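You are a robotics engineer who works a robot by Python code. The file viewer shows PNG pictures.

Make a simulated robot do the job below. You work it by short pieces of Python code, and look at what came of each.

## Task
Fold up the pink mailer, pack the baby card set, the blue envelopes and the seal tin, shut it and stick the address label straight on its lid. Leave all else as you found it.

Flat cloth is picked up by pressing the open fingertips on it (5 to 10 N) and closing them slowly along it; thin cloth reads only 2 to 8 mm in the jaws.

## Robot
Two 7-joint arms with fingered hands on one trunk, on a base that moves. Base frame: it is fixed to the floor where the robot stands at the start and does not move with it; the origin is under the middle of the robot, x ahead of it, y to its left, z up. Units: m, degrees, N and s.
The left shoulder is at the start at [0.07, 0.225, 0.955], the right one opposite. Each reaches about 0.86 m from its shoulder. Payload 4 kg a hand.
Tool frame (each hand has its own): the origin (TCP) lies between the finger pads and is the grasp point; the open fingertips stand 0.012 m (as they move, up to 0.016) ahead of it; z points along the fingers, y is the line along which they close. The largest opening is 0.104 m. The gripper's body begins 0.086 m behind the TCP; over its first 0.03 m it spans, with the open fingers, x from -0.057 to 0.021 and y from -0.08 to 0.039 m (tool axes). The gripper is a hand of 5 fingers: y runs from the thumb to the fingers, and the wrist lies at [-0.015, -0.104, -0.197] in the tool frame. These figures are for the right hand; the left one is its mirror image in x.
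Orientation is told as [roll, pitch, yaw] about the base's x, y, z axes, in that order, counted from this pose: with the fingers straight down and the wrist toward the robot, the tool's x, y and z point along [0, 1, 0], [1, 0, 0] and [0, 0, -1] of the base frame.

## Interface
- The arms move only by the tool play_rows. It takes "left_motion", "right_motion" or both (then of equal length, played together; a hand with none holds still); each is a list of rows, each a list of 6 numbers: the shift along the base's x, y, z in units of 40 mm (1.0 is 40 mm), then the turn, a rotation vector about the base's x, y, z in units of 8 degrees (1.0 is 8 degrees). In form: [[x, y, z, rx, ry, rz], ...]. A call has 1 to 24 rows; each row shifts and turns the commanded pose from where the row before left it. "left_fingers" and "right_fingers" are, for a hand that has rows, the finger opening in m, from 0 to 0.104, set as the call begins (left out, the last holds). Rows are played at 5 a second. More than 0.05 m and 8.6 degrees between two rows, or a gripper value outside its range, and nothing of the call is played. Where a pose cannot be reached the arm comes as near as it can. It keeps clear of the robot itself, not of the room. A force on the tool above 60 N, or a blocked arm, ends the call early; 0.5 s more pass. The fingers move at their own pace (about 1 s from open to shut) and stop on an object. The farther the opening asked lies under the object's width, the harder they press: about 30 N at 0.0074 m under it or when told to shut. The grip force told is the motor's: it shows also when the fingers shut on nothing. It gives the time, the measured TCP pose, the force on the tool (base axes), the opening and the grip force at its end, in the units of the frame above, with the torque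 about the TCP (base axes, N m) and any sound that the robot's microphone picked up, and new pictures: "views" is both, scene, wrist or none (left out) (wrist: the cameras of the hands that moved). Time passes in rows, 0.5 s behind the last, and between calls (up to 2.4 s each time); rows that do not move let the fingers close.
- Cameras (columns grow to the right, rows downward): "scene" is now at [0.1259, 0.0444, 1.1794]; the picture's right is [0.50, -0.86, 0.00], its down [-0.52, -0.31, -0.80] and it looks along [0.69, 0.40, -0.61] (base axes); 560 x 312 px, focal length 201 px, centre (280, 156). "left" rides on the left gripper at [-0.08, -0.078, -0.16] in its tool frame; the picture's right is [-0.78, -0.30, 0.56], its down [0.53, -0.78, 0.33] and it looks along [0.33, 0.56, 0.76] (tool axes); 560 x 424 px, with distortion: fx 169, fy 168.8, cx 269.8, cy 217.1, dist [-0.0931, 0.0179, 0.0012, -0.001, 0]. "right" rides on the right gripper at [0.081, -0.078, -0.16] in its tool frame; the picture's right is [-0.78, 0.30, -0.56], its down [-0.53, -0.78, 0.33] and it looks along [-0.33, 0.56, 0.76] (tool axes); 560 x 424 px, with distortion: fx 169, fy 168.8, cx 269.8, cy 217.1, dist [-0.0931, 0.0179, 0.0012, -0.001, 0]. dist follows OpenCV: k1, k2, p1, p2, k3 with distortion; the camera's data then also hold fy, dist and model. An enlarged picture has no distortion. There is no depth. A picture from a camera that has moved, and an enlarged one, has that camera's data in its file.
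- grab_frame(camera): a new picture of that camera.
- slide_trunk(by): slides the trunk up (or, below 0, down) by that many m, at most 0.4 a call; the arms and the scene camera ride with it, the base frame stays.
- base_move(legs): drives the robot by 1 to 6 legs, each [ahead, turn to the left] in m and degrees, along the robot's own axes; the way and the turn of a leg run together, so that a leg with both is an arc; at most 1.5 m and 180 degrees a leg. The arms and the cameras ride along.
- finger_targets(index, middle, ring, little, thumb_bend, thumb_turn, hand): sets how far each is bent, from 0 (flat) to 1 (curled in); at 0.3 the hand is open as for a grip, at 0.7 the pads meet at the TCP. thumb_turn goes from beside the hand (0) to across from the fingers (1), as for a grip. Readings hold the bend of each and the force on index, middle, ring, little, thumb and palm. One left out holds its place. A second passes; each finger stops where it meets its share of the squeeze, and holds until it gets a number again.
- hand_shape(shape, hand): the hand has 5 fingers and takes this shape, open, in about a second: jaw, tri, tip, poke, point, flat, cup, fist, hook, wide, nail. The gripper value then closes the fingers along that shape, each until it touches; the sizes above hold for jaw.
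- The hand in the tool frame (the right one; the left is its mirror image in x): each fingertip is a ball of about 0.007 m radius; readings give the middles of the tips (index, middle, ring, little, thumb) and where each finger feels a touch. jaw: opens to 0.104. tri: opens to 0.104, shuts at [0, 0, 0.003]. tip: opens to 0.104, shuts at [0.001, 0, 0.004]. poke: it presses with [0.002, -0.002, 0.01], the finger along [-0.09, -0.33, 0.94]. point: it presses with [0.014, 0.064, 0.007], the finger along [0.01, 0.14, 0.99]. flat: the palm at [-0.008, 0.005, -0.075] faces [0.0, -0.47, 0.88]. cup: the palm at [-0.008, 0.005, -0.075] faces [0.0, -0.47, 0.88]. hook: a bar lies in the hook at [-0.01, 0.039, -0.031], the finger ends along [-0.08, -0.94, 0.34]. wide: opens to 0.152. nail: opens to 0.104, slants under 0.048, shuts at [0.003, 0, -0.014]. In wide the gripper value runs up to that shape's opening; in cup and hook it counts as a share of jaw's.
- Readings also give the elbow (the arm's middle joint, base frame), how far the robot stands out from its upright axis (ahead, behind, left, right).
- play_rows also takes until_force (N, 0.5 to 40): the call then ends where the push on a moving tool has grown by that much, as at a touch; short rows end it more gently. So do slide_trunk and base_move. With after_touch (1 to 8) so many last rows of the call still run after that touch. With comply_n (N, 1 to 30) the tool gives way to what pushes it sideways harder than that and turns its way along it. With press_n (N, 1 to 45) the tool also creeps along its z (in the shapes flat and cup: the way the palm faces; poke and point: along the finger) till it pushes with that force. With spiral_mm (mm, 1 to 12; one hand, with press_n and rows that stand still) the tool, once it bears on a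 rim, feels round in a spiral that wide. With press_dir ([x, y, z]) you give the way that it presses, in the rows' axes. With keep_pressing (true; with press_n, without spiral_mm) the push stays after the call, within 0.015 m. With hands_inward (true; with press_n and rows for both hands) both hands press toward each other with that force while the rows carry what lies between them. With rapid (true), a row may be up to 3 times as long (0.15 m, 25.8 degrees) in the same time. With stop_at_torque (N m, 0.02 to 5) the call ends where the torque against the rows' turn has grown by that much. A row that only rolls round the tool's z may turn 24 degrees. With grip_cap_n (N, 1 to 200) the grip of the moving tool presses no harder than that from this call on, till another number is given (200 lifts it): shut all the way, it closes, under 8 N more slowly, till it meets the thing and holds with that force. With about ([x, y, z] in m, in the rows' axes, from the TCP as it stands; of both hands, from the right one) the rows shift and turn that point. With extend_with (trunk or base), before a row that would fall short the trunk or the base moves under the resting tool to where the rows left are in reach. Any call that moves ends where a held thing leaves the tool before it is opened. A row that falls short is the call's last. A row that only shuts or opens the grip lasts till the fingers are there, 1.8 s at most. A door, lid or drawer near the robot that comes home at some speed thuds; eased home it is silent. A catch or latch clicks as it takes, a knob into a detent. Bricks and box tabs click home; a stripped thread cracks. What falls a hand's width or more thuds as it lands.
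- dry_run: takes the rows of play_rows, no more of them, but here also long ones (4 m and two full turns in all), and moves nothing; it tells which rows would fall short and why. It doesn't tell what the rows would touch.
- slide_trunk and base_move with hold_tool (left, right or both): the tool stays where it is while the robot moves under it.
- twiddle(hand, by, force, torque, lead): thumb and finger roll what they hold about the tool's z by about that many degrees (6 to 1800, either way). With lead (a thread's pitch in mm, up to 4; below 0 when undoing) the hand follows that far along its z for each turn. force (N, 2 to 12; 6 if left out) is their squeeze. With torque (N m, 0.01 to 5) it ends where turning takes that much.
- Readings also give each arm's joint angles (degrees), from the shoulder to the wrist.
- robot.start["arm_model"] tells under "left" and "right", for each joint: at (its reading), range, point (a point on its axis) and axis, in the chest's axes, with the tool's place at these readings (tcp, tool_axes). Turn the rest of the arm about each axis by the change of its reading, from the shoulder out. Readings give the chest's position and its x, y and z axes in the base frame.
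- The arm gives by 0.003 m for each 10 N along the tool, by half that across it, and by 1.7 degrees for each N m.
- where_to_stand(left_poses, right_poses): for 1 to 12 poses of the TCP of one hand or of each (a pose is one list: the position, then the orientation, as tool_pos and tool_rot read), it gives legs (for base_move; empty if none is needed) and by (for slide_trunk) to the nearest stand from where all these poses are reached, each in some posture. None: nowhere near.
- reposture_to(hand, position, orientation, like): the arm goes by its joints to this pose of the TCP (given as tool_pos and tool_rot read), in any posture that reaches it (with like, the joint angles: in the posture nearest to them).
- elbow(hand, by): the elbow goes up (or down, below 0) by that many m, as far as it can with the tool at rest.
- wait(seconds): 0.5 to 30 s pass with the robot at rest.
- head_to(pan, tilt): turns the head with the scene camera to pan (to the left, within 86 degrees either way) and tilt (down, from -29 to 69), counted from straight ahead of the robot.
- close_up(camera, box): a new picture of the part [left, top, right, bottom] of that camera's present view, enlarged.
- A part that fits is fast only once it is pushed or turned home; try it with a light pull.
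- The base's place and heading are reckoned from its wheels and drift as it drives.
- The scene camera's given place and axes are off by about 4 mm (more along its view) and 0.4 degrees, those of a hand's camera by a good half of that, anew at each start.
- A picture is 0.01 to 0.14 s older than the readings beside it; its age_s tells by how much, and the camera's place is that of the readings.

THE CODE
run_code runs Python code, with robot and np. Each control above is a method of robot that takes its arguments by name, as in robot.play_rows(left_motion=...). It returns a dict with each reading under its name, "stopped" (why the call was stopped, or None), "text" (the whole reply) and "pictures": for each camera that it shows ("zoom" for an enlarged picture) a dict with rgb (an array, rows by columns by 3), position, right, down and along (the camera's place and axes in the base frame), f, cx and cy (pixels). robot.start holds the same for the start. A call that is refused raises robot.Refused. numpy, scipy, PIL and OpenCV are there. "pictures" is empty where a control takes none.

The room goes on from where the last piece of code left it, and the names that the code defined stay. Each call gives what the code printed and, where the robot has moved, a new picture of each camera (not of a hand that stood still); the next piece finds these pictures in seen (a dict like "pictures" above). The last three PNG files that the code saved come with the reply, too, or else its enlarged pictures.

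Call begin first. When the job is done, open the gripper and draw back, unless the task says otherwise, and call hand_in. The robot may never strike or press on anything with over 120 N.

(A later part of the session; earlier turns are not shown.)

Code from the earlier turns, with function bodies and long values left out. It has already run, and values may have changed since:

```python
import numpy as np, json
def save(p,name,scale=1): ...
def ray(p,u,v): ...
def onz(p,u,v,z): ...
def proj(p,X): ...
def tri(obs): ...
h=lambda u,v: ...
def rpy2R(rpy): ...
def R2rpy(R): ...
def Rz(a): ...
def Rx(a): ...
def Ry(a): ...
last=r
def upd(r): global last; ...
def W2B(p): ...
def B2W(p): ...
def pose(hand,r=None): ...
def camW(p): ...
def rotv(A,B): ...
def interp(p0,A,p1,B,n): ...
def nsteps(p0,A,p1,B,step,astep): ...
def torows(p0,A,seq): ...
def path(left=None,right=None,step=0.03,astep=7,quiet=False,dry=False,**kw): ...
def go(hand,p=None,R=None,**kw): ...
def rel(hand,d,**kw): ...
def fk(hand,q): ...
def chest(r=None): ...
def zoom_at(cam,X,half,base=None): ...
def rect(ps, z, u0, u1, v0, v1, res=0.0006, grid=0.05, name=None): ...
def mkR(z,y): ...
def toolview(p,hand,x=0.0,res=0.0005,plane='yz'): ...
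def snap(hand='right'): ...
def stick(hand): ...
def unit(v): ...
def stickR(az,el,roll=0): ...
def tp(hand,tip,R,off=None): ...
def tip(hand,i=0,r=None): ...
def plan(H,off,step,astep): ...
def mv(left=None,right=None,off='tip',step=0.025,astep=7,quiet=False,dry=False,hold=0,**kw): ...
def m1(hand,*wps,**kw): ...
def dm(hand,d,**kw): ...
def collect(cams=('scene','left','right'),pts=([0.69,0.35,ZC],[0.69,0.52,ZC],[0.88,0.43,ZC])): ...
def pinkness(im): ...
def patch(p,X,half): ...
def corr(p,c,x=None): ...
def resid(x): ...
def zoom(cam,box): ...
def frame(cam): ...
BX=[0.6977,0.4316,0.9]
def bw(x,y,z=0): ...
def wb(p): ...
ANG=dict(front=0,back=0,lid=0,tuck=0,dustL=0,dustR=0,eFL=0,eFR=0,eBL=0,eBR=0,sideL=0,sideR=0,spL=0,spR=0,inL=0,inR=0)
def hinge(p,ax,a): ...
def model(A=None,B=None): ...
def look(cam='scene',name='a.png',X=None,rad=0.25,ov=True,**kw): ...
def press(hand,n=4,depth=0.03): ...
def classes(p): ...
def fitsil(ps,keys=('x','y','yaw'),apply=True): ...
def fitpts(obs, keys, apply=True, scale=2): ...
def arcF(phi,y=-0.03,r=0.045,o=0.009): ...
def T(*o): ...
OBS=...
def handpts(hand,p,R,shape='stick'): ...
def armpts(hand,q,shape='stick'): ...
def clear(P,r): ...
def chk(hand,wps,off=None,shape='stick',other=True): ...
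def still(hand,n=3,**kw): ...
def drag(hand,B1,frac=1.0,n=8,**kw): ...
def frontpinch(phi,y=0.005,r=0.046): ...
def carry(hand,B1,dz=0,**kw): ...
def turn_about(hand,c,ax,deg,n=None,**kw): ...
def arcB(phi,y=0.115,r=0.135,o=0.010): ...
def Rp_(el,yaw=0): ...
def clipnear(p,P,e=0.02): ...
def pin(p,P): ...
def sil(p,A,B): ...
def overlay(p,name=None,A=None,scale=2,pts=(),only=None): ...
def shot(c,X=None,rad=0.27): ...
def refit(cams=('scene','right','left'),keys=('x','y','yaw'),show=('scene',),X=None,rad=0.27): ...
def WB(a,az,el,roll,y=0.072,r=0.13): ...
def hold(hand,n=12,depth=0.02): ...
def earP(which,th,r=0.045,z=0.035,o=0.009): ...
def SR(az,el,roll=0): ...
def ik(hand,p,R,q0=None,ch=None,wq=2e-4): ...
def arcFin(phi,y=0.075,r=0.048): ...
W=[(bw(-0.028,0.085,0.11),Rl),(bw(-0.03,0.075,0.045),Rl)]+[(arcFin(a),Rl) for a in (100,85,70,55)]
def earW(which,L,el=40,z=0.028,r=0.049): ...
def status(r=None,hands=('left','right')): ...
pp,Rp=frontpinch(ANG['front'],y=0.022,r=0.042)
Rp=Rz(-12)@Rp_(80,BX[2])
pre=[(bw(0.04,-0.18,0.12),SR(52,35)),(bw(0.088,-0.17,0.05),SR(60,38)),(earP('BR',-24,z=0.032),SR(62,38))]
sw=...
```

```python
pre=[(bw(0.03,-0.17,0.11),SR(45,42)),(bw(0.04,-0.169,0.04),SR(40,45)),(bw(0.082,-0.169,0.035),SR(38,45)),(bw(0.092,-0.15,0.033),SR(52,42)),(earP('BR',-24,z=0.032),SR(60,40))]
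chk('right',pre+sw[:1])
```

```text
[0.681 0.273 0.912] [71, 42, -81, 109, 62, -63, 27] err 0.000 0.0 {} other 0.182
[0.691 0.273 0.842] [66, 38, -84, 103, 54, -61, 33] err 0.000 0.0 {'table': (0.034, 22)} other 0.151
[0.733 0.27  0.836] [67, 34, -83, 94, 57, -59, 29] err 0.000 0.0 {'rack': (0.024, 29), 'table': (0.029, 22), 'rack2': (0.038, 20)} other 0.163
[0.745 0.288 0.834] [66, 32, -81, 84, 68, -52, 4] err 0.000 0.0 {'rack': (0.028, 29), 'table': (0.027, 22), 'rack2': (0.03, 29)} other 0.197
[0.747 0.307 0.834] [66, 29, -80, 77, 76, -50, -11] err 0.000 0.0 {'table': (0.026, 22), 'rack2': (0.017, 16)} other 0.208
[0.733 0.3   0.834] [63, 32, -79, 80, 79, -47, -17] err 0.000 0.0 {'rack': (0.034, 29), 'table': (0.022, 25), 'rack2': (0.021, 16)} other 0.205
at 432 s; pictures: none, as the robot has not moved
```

```python
m1('right',*pre[:2],step=0.015,quiet=True)
m1('right',*pre[2:],step=0.008,astep=4)
m1('right',*sw,step=0.005,astep=3,hold=5)
ANG['eBR']=122
ps=refit(keys=('x','y','yaw'),show=(),X=bw(0.02,-0.06,0.04),rad=0.18);overlay(ps['scene'],'c.png')
m1('right',(bw(0.012,-0.125,0.038),None),(bw(-0.02,-0.17,0.09),SR(45,42)),step=0.008,hold=3)
ANG['eBR']=84
ps=refit(keys=('x','y','yaw','back'),show=('scene','left'),X=bw(0.0,-0.06,0.04),rad=0.18)
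```

```text
R tcp [0.6998 0.2221 0.8148] tip [0.7459 0.3083 0.8344] F [ 0.4 -0.5  0.2] w 0.0451 g 0.1 ff [0.0, 0.0, 0.0, 0.1, 0.0, 0.0] q [72, 29, -90, 78, 81, -45, -9]
R tcp [0.6423 0.2765 0.8094] tip [0.6807 0.3634 0.8323] F [-0.  -0.1  0. ] w 0.0439 g 0.5 ff [0.3, 0.0, 0.0, 0.0, 0.0, 0.1] q [70, 29, -92, 90, 69, -41, 4]
fit [ 0.6674  0.4439 -5.4714] {} 6873.0
R tcp [0.5629 0.2051 0.8757] tip [0.6317 0.2764 0.8915] F [0.  0.4 0. ] w 0.0454 g 0.1 ff [0.0, 0.1, 0.1, 0.1, 0.0, 0.0] q [74, 45, -89, 119, 56, -60, 38]
fit [ 0.6668  0.445  -5.2063] {'back': np.float64(77.7)} 5017.0
at 452 s; pictures: scene, right, c.png, a.png, b.png
```

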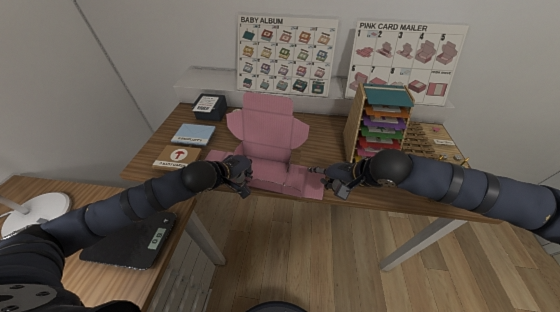

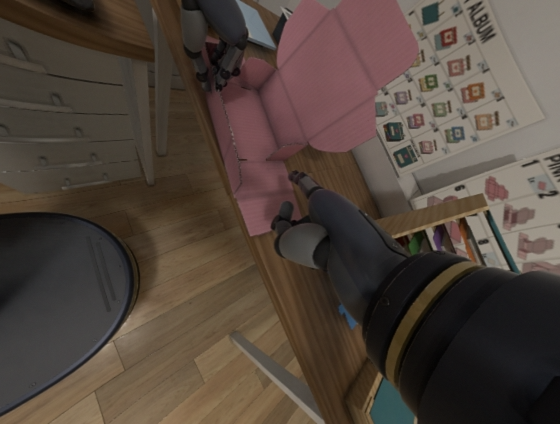

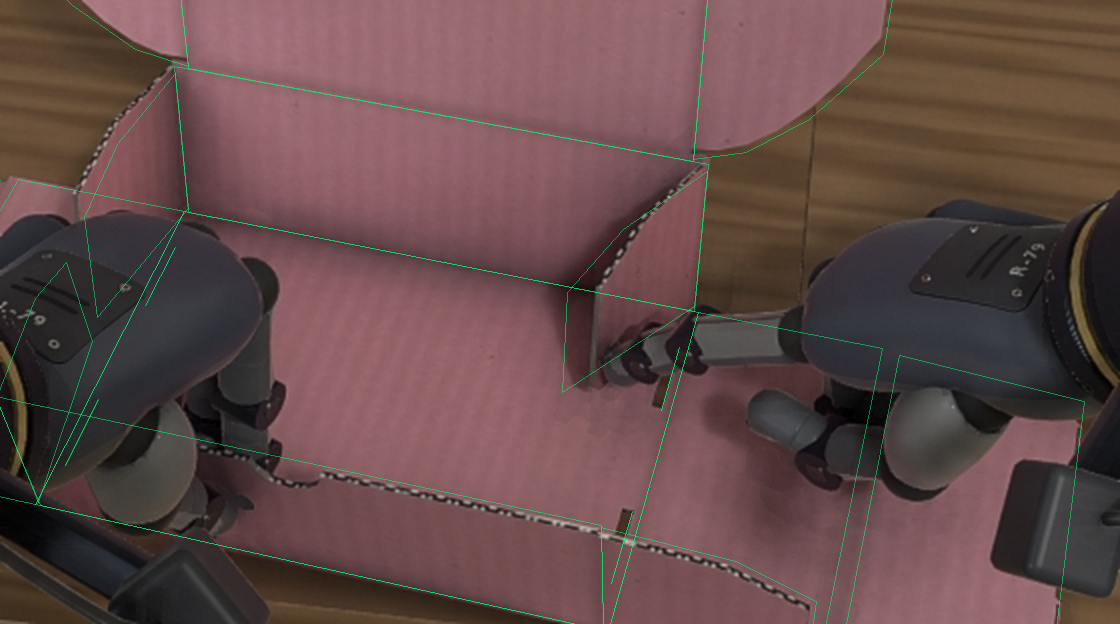

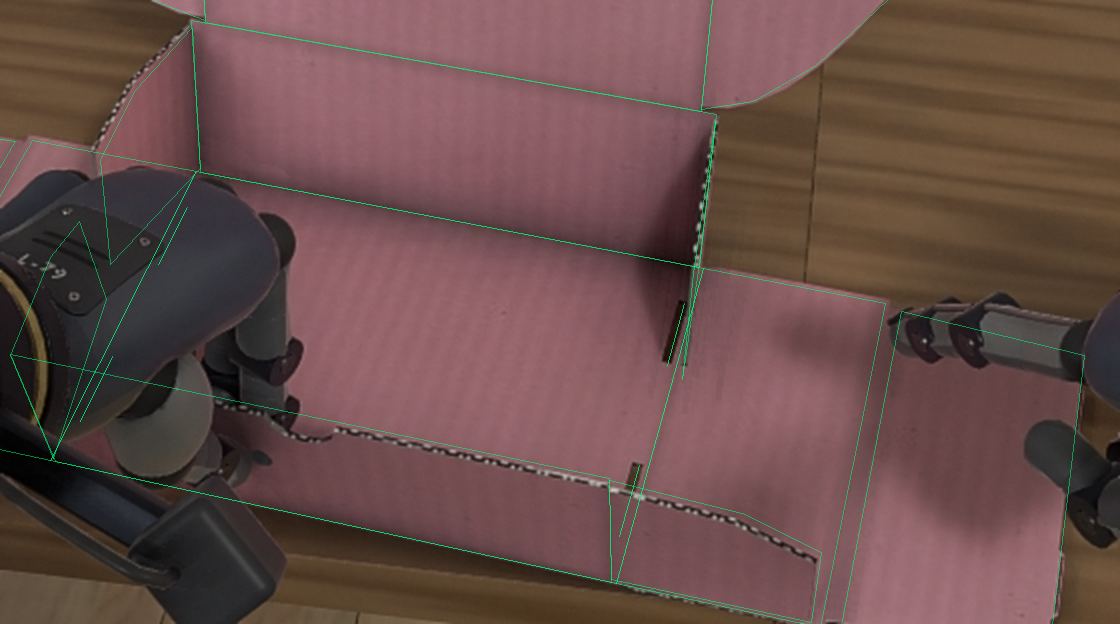

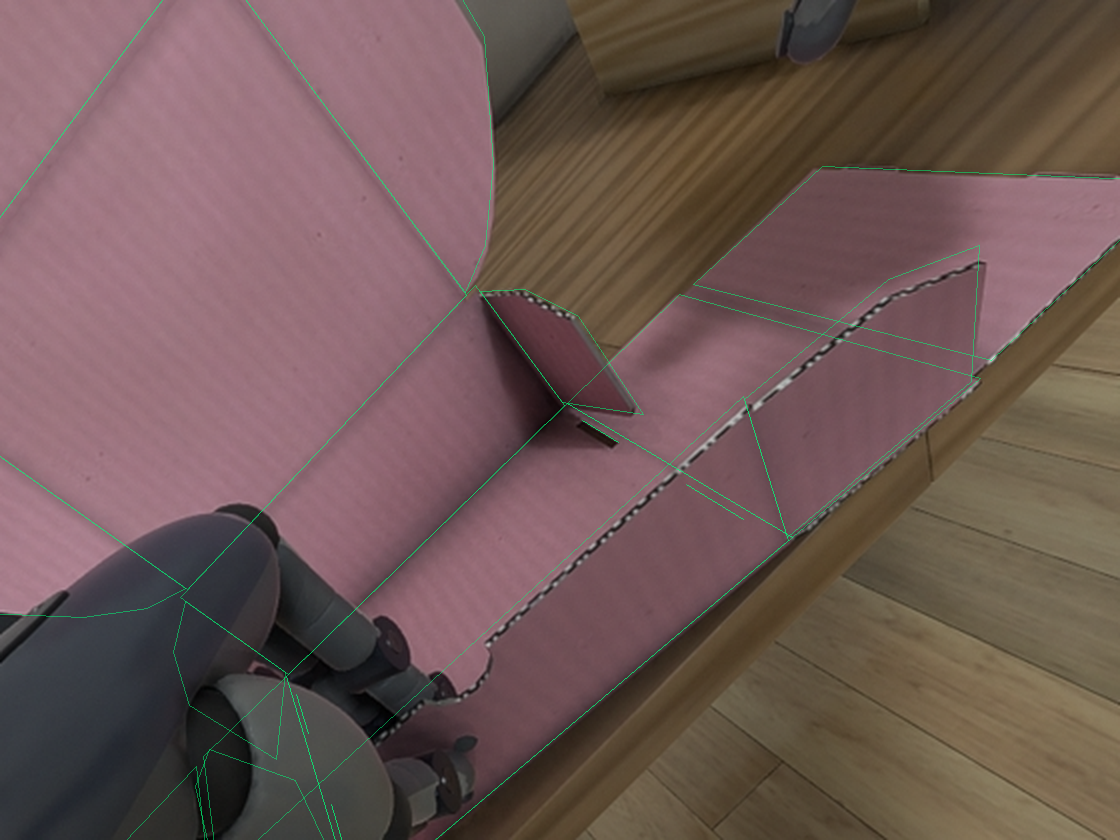

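```python
ANG['front']=83
pre=[(bw(-0.11,-0.15,0.09),SR(18,40)),(bw(-0.10,-0.142,0.03),SR(18,40))]
sw=earW('FR',[(-5,18),(10,22),(25,30),(40,40),(55,50),(70,58),(85,66),(100,70),(112,72),(122,74)])
chk('right',pre+sw[3::3])
m1('right',*pre,step=0.015,quiet=True)
m1('right',*sw[:4],step=0.005,astep=3,hold=2)
assert max(last['right_finger forces'])<1.2
m1('right',*sw[4:],step=0.005,astep=3,hold=5)
ANG['eFR']=122
ps=refit(keys=None,cams=('scene',),show=(),X=bw(-0.02,-0.06,0.04),rad=0.18);overlay(ps['scene'],'c.png')
m1('right',(bw(-0.022,-0.125,0.035),None),(bw(-0.04,-0.17,0.09),SR(45,42)),step=0.008,hold=3)
ANG['eFR']=84
ps=refit(keys=('x','y','yaw','back'),show=('scene','left'),X=bw(0.0,-0.06,0.04),rad=0.18)
```

```text
[0.544 0.306 0.892] [63, 27, -90, 136, 30, -99, 87] err 0.000 0.0 {} other 0.099
[0.554 0.313 0.832] [58, 27, -96, 128, 22, -91, 87] err 0.000 0.0 {'table': (0.036, 22)} other 0.076
[0.613 0.313 0.83 ] [67, 37, -96, 118, 37, -60, 56] err 0.000 0.0 {'table': (0.021, 22)} other 0.111
[0.639 0.341 0.83 ] [70, 35, -92, 99, 68, -45, 5] err 0.000 0.0 {'table': (0.021, 22)} other 0.136
[0.64  0.372 0.83 ] [70, 29, -91, 91, 77, -46, -8] err 0.000 0.0 {'table': (0.021, 22)} other 0.113
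R tcp [0.54   0.2466 0.8087] tip [0.6174 0.3119 0.8322] F [-0.5 -0.1 -0. ] w 0.0478 g 0.1 ff [0.5, 0.0, 0.0, 0.1, 0.1, 0.1] q [68, 38, -98, 118, 35, -59, 58]
R tcp [0.6162 0.2788 0.8109] tip [0.6317 0.3749 0.8281] F [ 0.3 -0.3 -0. ] w 0.0439 g 0.6 ff [0.4, 0.0, 0.0, 0.0, 0.1, 0.0] q [79, 28, -103, 91, 83, -39, -6]
R tcp [0.5447 0.2064 0.8758] tip [0.6122 0.2788 0.8929] F [-0.4 -0.3  0.5] w 0.0451 g 0.1 ff [0.1, 0.0, 0.0, 0.1, 0.1, 0.1] q [82, 46, -100, 123, 54, -55, 46]
fit [ 0.6671  0.4449 -5.1676] {'back': np.float64(78.8)} 5092.0
at 468 s; pictures: scene, right, c.png, a.png, b.png
```

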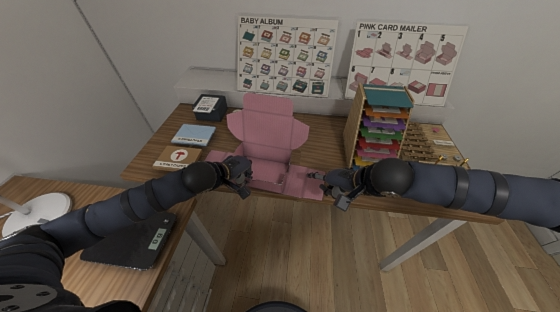

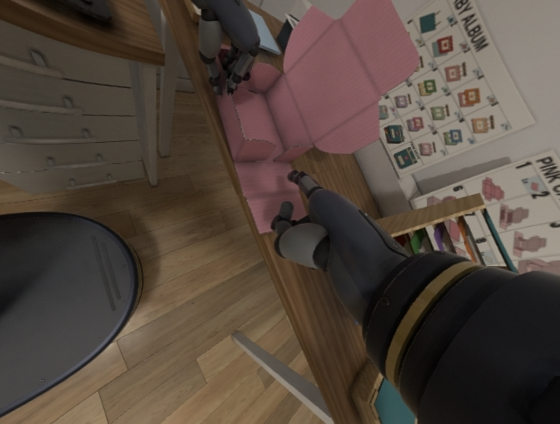

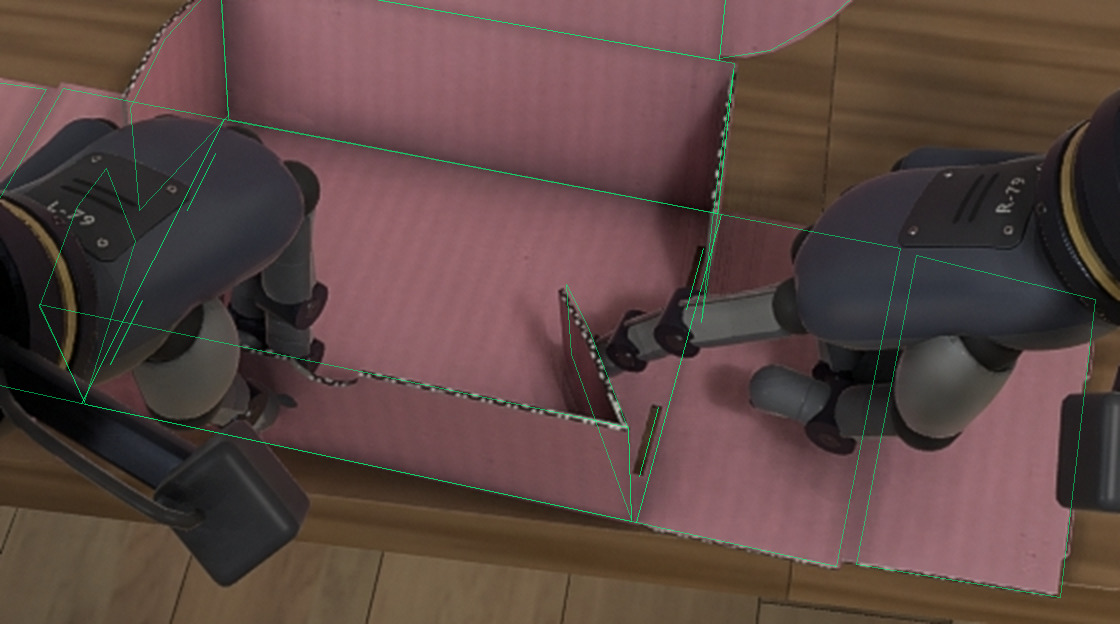

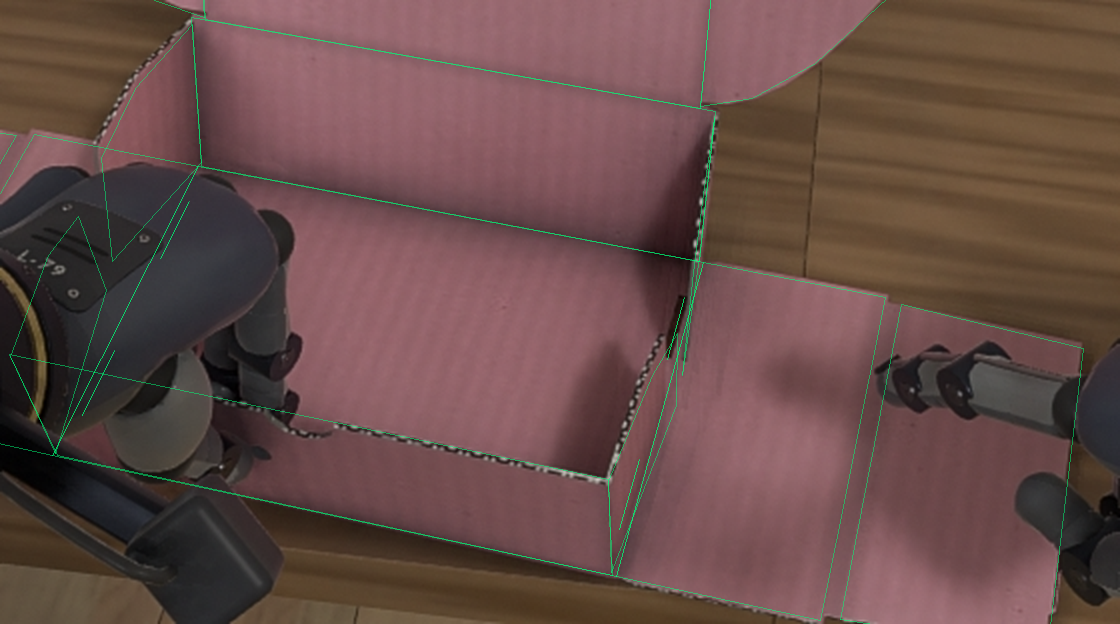

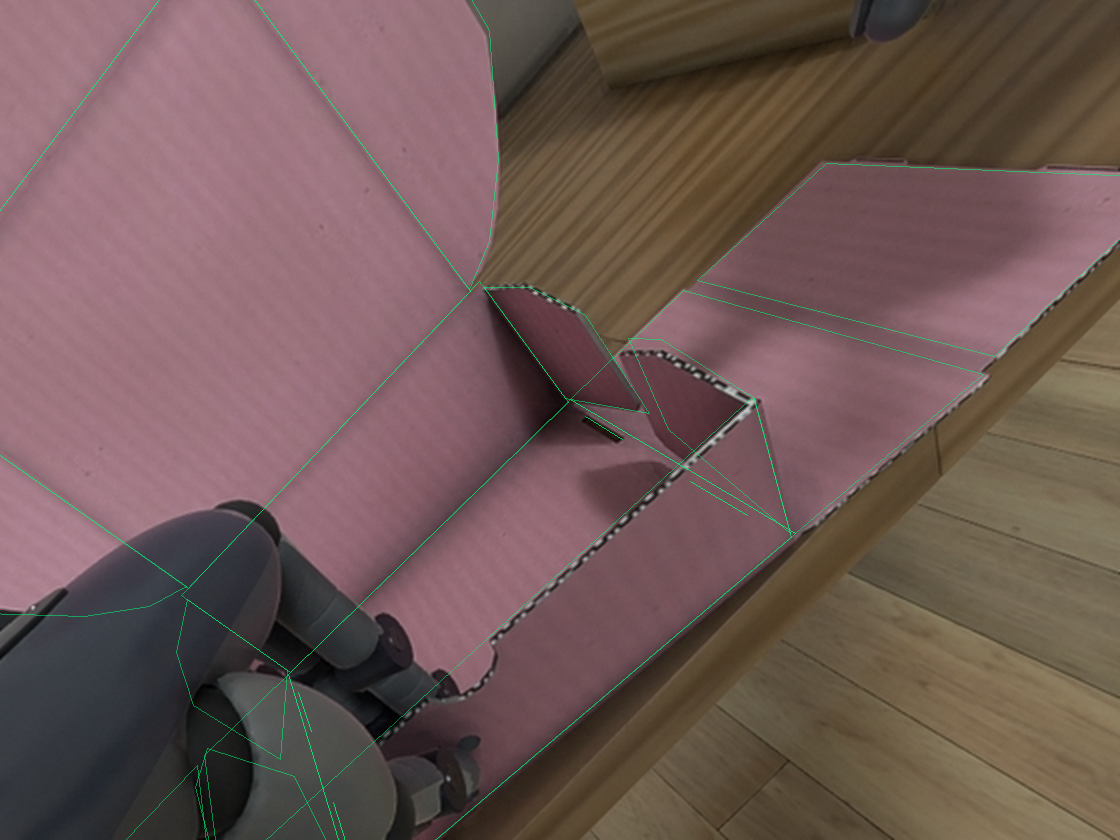

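```python
ANG['eFR']=89
m1('right',(bw(-0.14,-0.19,0.09),SR(25,35)),quiet=True)
dm('left',[0,0,0.0035],hold=3)
carry('left',[0.632,0.445,-6.0])
ps=refit(keys=('x','y','yaw','back'),show=('scene',),X=bw(0.0,-0.06,0.04),rad=0.24)
def sideP(s,phi,x,r,o=0.010):
    c,s_=np.cos(np.radians(phi)),np.sin(np.radians(phi));return bw(x,s*(0.0945+r*c+o*s_),r*s_-o*c)
W=[(bw(-0.10,-0.185,-0.035),SR(20,28)),(bw(-0.048,-0.185,-0.035),SR(20,28))]+[(sideP(-1,a,-0.046,0.09),SR(az,28)) for a,az in [(0,20),(20,22),(40,30),(60,45),(75,55),(88,60)]]
chk('right',W);print([w[0].round(3) for w in W[:3]])
```

```text
R tcp [0.4418 0.2237 0.8664] tip [0.5259 0.2711 0.8923] F [ 0.2 -0.8 -0.8] w 0.0451 g 0.0 ff [0.1, 0.0, 0.0, 0.0, 0.0, 0.0] q [71, 42, -103, 144, 23, -82, 84]
  >> None ['right hand out of reach, approached as far as the arm can: row 5 (row 5: joint 4 at its end (1 is at the shoulder); short by 0.016 m and 3.0 degrees)']
Traceback (most recent call last):
  File "code79", line 3, in <module>
    m1('right',(bw(-0.14,-0.19,0.09),SR(25,35)),quiet=True)
    ~~^^^^^^^^^^^^^^^^^^^^^^^^^^^^^^^^^^^^^^^^^^^^^^^^^^^^^
  File "code20", line 36, in m1
    def m1(hand,*wps,**kw): return mv(**{hand:[w if isinstance(w,tuple) else (w,None) for w in wps]},**kw)
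                                   ~~^^^^^^^^^^^^^^^^^^^^^^^^^^^^^^^^^^^^^^^^^^^^^^^^^^^^^^^^^^^^^^^^^^^^^
  File "code20", line 34, in mv
    if bad: raise RuntimeError('out of reach')
            ^^^^^^^^^^^^^^^^^^^^^^^^^^^^^^^^^^
RuntimeError: out of reach
at 469 s; pictures: scene, right
```

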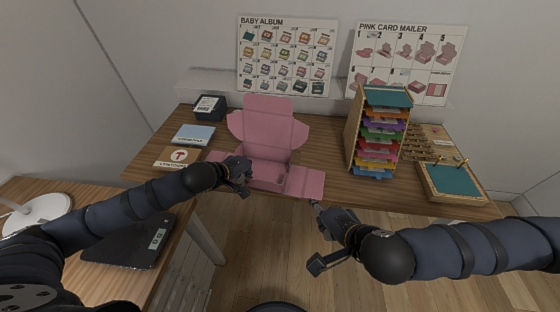

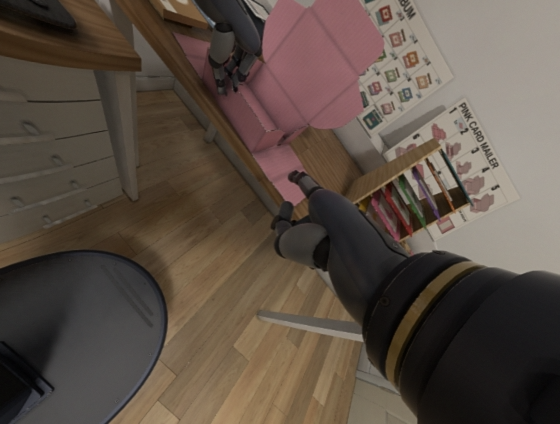

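```python
dm('left',[0,0,0.0035],hold=3)
upd(robot.slide_trunk(by=0.08,hold_tool='both'));status()
m1('right',([0.50,0.26,0.83],SR(25,30)),quiet=True)
carry('left',[0.632,0.445,-6.0])
ps=refit(keys=('x','y','yaw','back'),show=('scene',),X=bw(0.0,-0.06,0.04),rad=0.24)
def sideP(s,phi,x,r,o=0.010):
    c,s_=np.cos(np.radians(phi)),np.sin(np.radians(phi));return bw(x,s*(0.0945+r*c+o*s_),r*s_-o*c)
W=[(bw(-0.10,-0.185,-0.035),SR(20,28)),(bw(-0.048,-0.185,-0.035),SR(20,28))]+[(sideP(-1,a,-0.046,0.09),SR(az,28)) for a,az in [(0,20),(20,22),(40,30),(60,45),(75,55),(88,60)]]
chk('right',W)
```

```text
L tcp [0.6004 0.4762 0.8414] tip [0.6032 0.4676 0.8373] F [-0.7  0.6  3.6] w 0.0 g 25.4 ff [18.8, 5.2, 1.3, 0.0, 25.3, 0.0] q [25, 53, -46, 124, 23, -61, 44]
L tcp [0.6003 0.4762 0.8413] tip [0.6031 0.4676 0.8372] F [-0.3  0.8  3.9] w 0.0 g 25.6 ff [18.7, 5.3, 1.5, 0.0, 25.3, 0.0] q [18, 49, -48, 114, 14, -50, 46]
R tcp [0.4427 0.2232 0.8661] tip [0.5268 0.2707 0.8917] F [ 0.8 -0.6 -0.4] w 0.0451 g 0.1 ff [0.0, 0.1, 0.0, 0.0, 0.1, 0.0] q [62, 41, -110, 135, 10, -75, 86]
L tcp [0.5663 0.4767 0.8398] tip [0.567  0.4705 0.8366] F [0.4 0.  2.2] w 0.0 g 25.0 ff [17.8, 5.2, 3.1, 0.1, 25.0, 0.1] q [13, 52, -47, 120, 9, -50, 49]
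fit [  0.6287   0.4378 -14.4742] {'back': np.float64(79.7)} 6609.0
[0.486 0.284 0.766] [34, 25, -112, 110, -22, -86, 106] err 0.000 0.0 {} other 0.159
[0.536 0.271 0.766] [39, 27, -109, 108, -17, -79, 105] err 0.000 0.0 {} other 0.134
[0.538 0.271 0.792] [41, 29, -109, 112, -15, -82, 103] err 0.000 0.0 {'table': (0.039, 22)} other 0.120
[0.539 0.273 0.823] [44, 31, -108, 118, -13, -83, 100] err 0.000 0.0 {} other 0.112
[0.542 0.285 0.852] [49, 34, -109, 123, -9, -78, 94] err 0.000 0.0 {} other 0.119
[0.547 0.306 0.874] [59, 39, -111, 125, -3, -61, 84] err 0.000 0.0 {} other 0.143
[0.552 0.326 0.886] [66, 40, -114, 123, 3, -49, 78] err 0.000 0.0 {} other 0.127
[0.557 0.345 0.891] [69, 38, -115, 120, 7, -44, 74] err 0.000 0.0 {} other 0.106
at 475 s; pictures: scene, right, left, a.png
```

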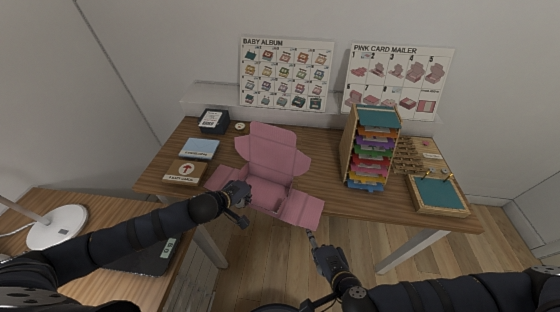

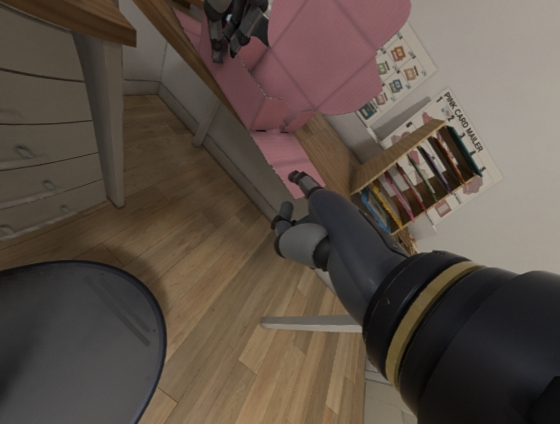

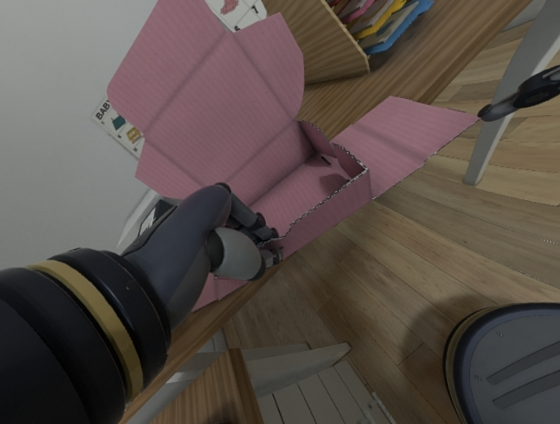

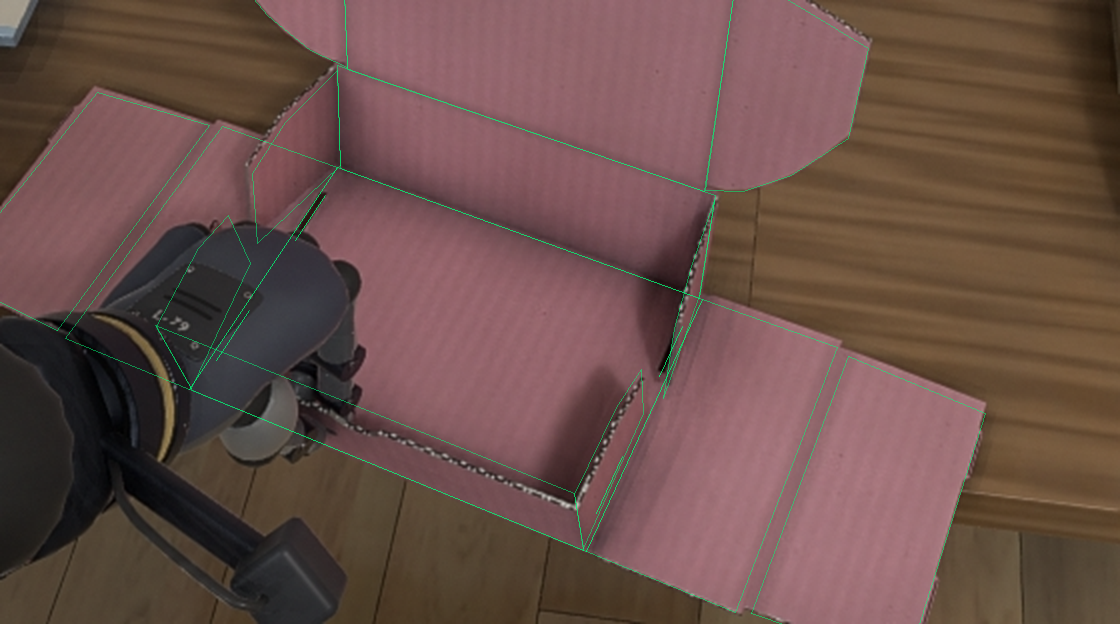

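```python
dm('left',[0,0,0.003],hold=3)
ps=refit(keys=('x','y','yaw','back'),show=(),X=bw(0.0,-0.06,0.04),rad=0.24)
W=[(bw(-0.10,-0.185,0.02),SR(25,28)),(bw(-0.10,-0.185,-0.035),SR(25,28)),(bw(-0.046,-0.185,-0.035),SR(25,28))]+[(sideP(-1,a,-0.044,0.09),SR(az,28)) for a,az in [(0,25),(20,27),(35,32),(50,42),(65,52),(78,60)]]
m1('right',*W[:3],step=0.012)
m1('right',*W[3:7],step=0.005,astep=3,hold=2);status(None,['left'])
ANG['sideR']=52
ps=refit(keys=('x','y','yaw','sideR'),show=('scene','left'),X=bw(0.0,-0.06,0.04),rad=0.24)
```

```text
L tcp [0.5645 0.4779 0.8412] tip [0.5652 0.4717 0.838 ] F [-0.2 -0.  -0. ] w 0.0 g 25.5 ff [17.2, 4.3, 3.1, 0.0, 24.7, 0.0] q [13, 52, -47, 120, 10, -51, 49]
fit [  0.6289   0.4382 -13.5755] {'back': np.float64(78.8)} 4543.0
R tcp [0.4545 0.2399 0.7269] tip [0.5415 0.2695 0.7662] F [-0.7  1.2 -0.4] w 0.0451 g 0.1 ff [0.0, 0.0, 0.0, 0.1, 0.1, 0.0] q [43, 31, -112, 109, -17, -72, 104]
R tcp [0.4724 0.2379 0.8265] tip [0.5527 0.2846 0.8709] F [ 0.1 -0.4 -0.4] w 0.0484 g 0.3 ff [0.6, 0.1, 0.1, 0.1, 0.1, 0.1] q [58, 40, -113, 125, -6, -62, 88]
L tcp [0.5648 0.4778 0.8415] tip [0.5672 0.4702 0.8384] F [-0.1  0.4  0.4] w 0.0 g 24.8 ff [15.5, 5.0, 2.4, 0.0, 22.6, 0.0] q [13, 52, -47, 120, 10, -51, 49]
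fit [ 0.6312  0.4415 -9.6271] {'sideR': np.float64(51.6)} 4433.0
at 485 s; pictures: scene, right, a.png, b.png
```

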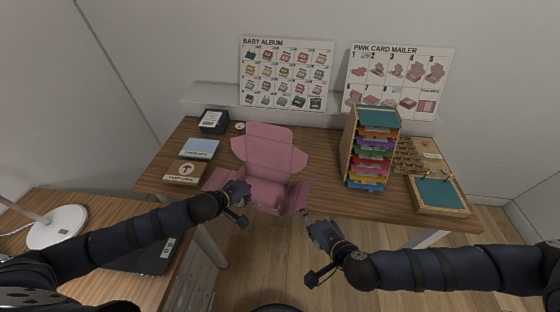

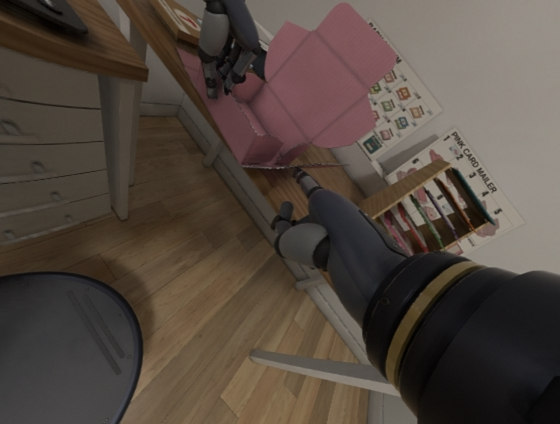

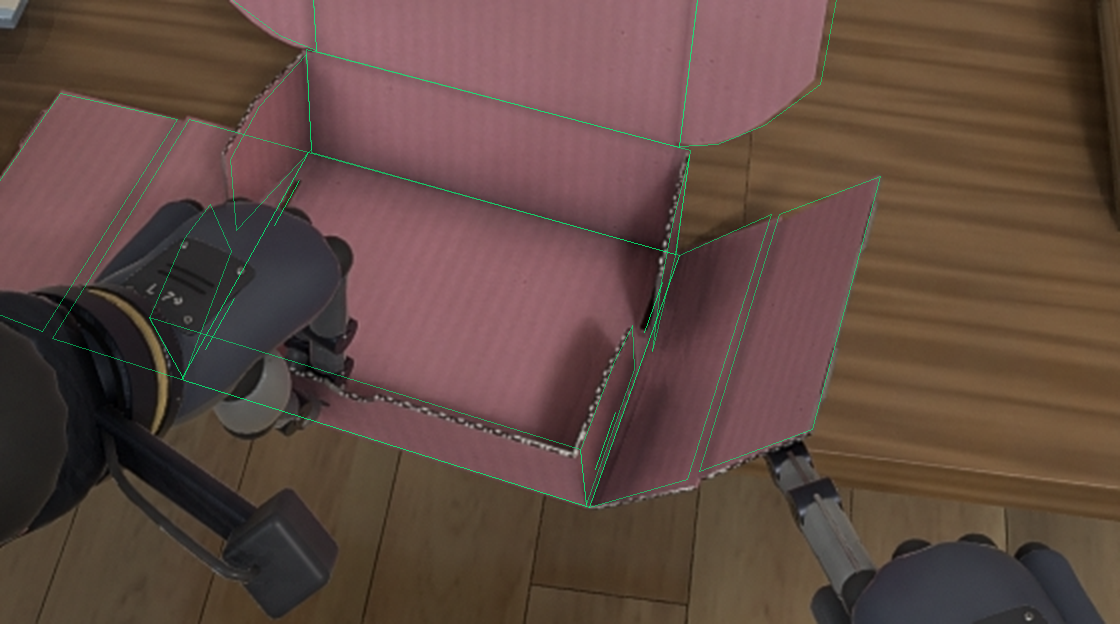

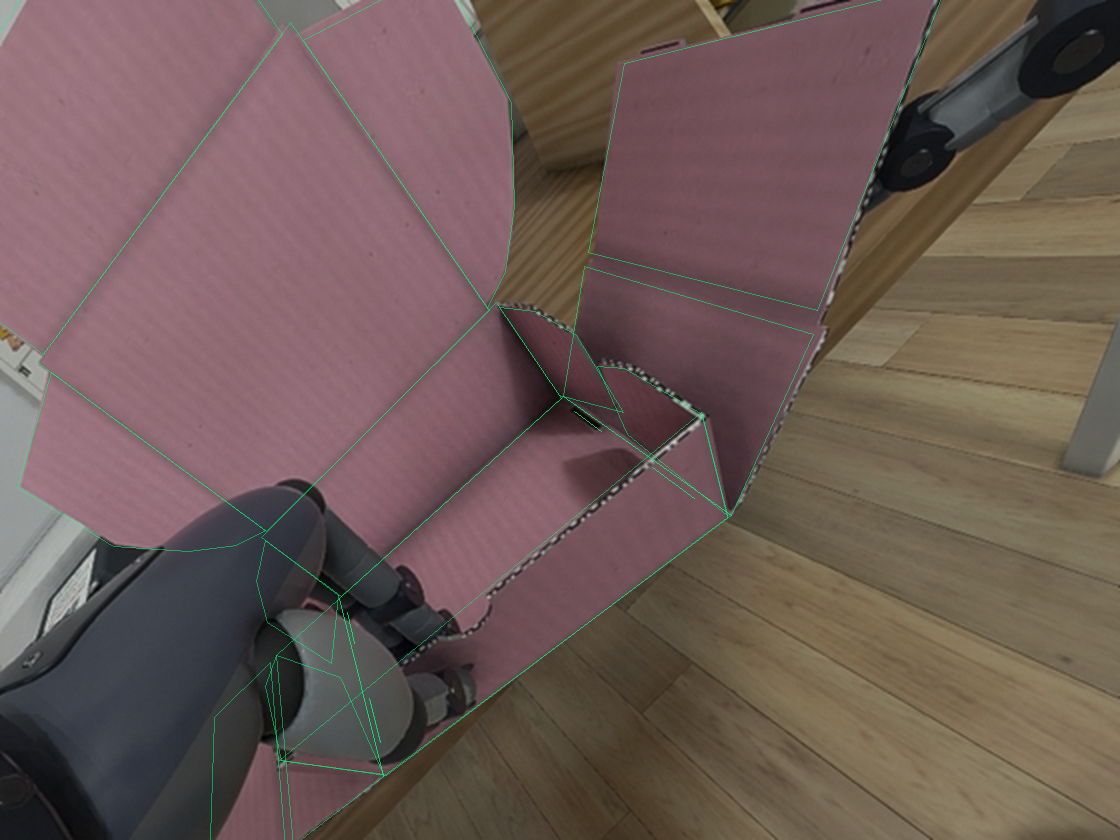

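```python
m1('right',*[(sideP(-1,a,x,0.085),SR(az,28)) for a,x,az in [(58,-0.04,48),(70,-0.035,58),(84,-0.035,62)]],step=0.005,astep=3,hold=6)
ANG['sideR']=84
ps=refit(keys=('x','y','yaw','sideR'),show=(),X=bw(0.0,-0.06,0.04),rad=0.24);overlay(ps['scene'],'c.png')
m1('right',sideP(-1,60,-0.04,0.085),sideP(-1,40,-0.05,0.085),bw(-0.09,-0.21,0.06),step=0.008,quiet=True)
ANG['sideR']=52
ps=refit(keys=('x','y','yaw','sideR'),show=(),X=bw(0.0,-0.06,0.04),rad=0.24)
carry('left',[0.672,0.44,-3.0])
ps=refit(keys=('x','y','yaw','sideR','back'),show=('scene','left'),X=bw(0.0,-0.06,0.04),rad=0.24)
```

```text
R tcp [0.5341 0.2565 0.8453] tip [0.5865 0.3312 0.8867] F [-0.1 -0.8  0.1] w 0.0461 g 0.2 ff [0.5, 0.0, 0.0, 0.0, 0.0, 0.0] q [76, 38, -120, 114, 10, -29, 72]
fit [ 0.6308  0.4415 -9.4536] {'sideR': np.float64(87.9)} 3591.0
fit [  0.6302   0.4418 -10.1661] {'sideR': np.float64(55.7)} 3413.0
L tcp [0.6024 0.4676 0.8414] tip [0.6059 0.4594 0.8381] F [ 0.2 -0.4  0.1] w 0.0 g 25.1 ff [15.5, 5.2, 2.6, 0.1, 23.3, 0.0] q [17, 44, -47, 114, 8, -57, 50]
fit [ 0.6714  0.4388 -3.8169] {'sideR': np.float64(56.1), 'back': np.float64(78.8)} 4029.0
at 496 s; pictures: scene, right, left, c.png, a.png, b.png
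```

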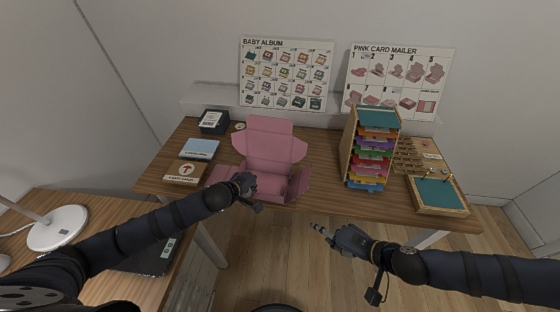

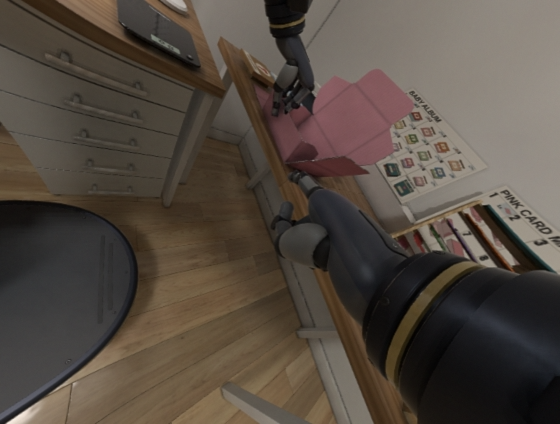

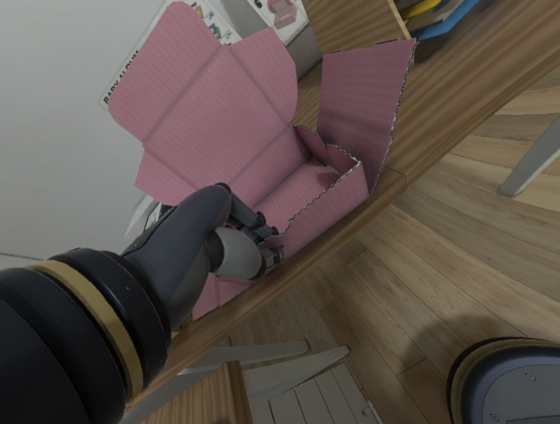

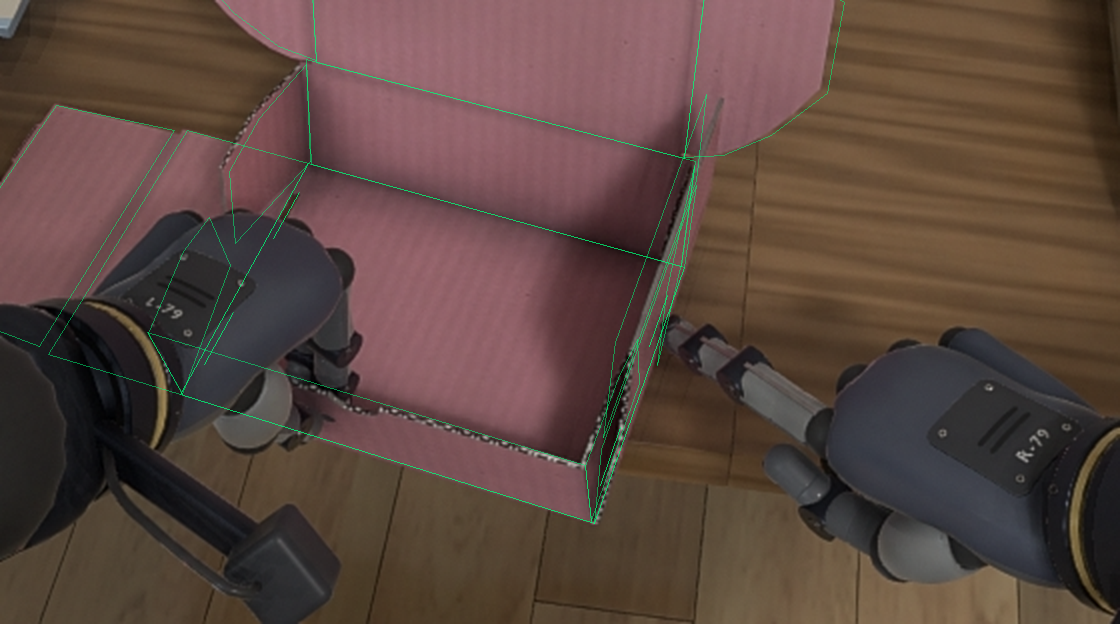

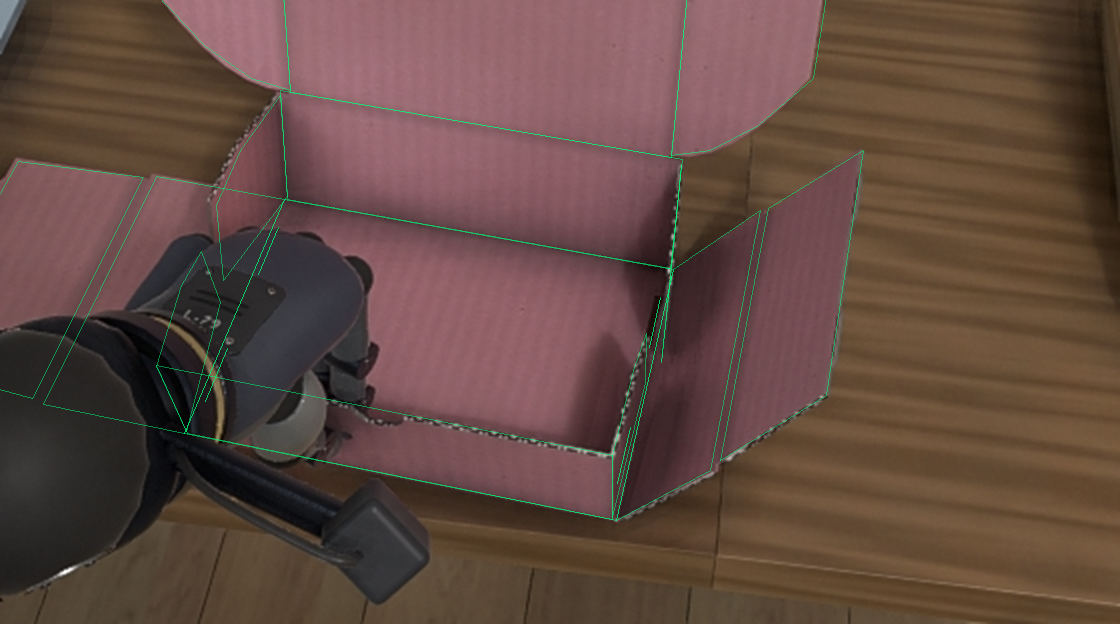

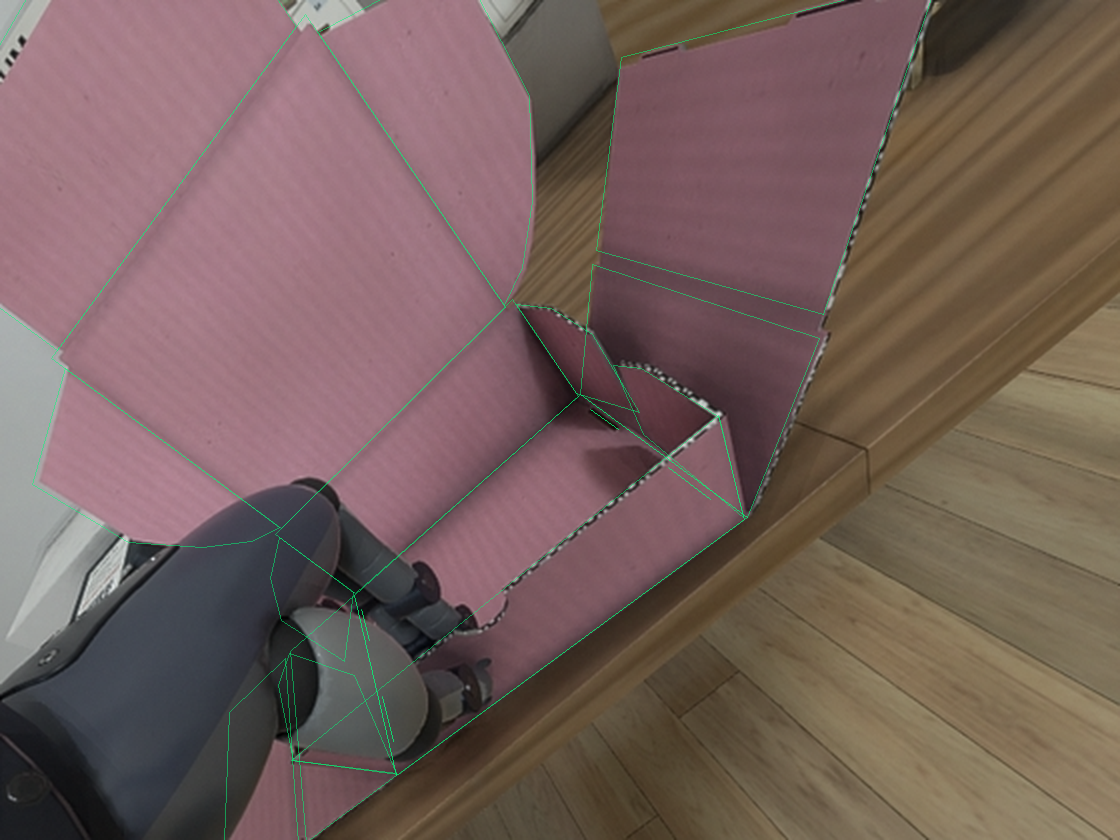

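```python
still('left',8,press_n=10,press_dir=[0,0,-1],keep_pressing=True)
m1('right',([0.56,0.20,0.92],SR(60,45)),quiet=True)
upd(robot.hand_shape(shape='jaw',hand='right'))
still('right',4,right_fingers=0.06)
ps=refit(keys=('x','y','yaw','sideR'),show=(),X=bw(0.0,-0.06,0.04),rad=0.24)
FO=np.array([0,0.037,0.004])
def RJ(s,tilt): # fingers toward the box centre line, thumb outside
    c,s_=np.cos(np.radians(tilt)),np.sin(np.radians(tilt));return Rz(BX[2])@mkR([0,-s*s_,-c],[0,-s*c,s_])
def rollP(s,psi,x=-0.008,rho=0.045,o=0.012):
    c,s_=np.cos(np.radians(psi)),np.sin(np.radians(psi));return bw(x,s*(0.0917-rho*s_+o*c),0.0635+rho*c+o*s_)
WA=[(sideP(-1,a,-0.008,0.108),RJ(-1,35)) for a in (42,55,70,80)]
WB_=[(rollP(-1,a),RJ(-1,t)) for a,t in [(0,35),(15,32),(30,28),(45,24),(60,18),(75,12),(90,7),(105,3),(120,0),(135,0)]]
chk('right',[WA[0],WA[2],WB_[0],WB_[3],WB_[6],WB_[9]],off=FO,shape='jaw')
```

```text
L tcp [0.6038 0.4675 0.8396] tip [0.6073 0.4593 0.8363] F [-1.   1.4  8.5] w 0.0 g 24.8 ff [16.4, 5.8, 3.0, 0.1, 25.4, 0.0] q [16, 44, -46, 114, 7, -56, 50]
R tcp [0.5162 0.1098 0.9091] tip [0.5311 0.1434 0.8997] F [0.1 0.  0.1] w 0.0588 g 0.0 ff [0.0, 0.0, 0.0, 0.0, 0.0, 0.0] q [112, 46, -147, 120, 68, -20, 24]
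fit [ 0.6709  0.4394 -4.0334] {'sideR': np.float64(55.8)} 2848.0
[0.65  0.259 0.866] [81, 21, -145, 59, 43, 58, 38] err 0.000 0.0 {'rack': (0.03, 16), 'rack2': (0.033, 12)} other 0.231
[0.653 0.299 0.9  ] [86, 19, -144, 65, 45, 52, 39] err 0.000 0.0 {'rack2': (0.034, 16)} other 0.194
[0.656 0.337 0.91 ] [86, 17, -140, 66, 43, 48, 41] err 0.000 0.0 {'rack2': (0.039, 12)} other 0.161
[0.658 0.372 0.905] [91, 11, -140, 69, 37, 36, 52] err 0.000 0.0 {} other 0.119
[0.66  0.393 0.877] [96, 0, -146, 66, 22, 28, 76] err 0.000 0.0 {} other 0.075
[0.659 0.389 0.842] [92, -3, -146, 61, 6, 27, 90] err 0.000 0.0 {} other 0.064
at 503 s; pictures: scene, right, 720_zoom.png, 722_zoom.png, 724_zoom.png
```

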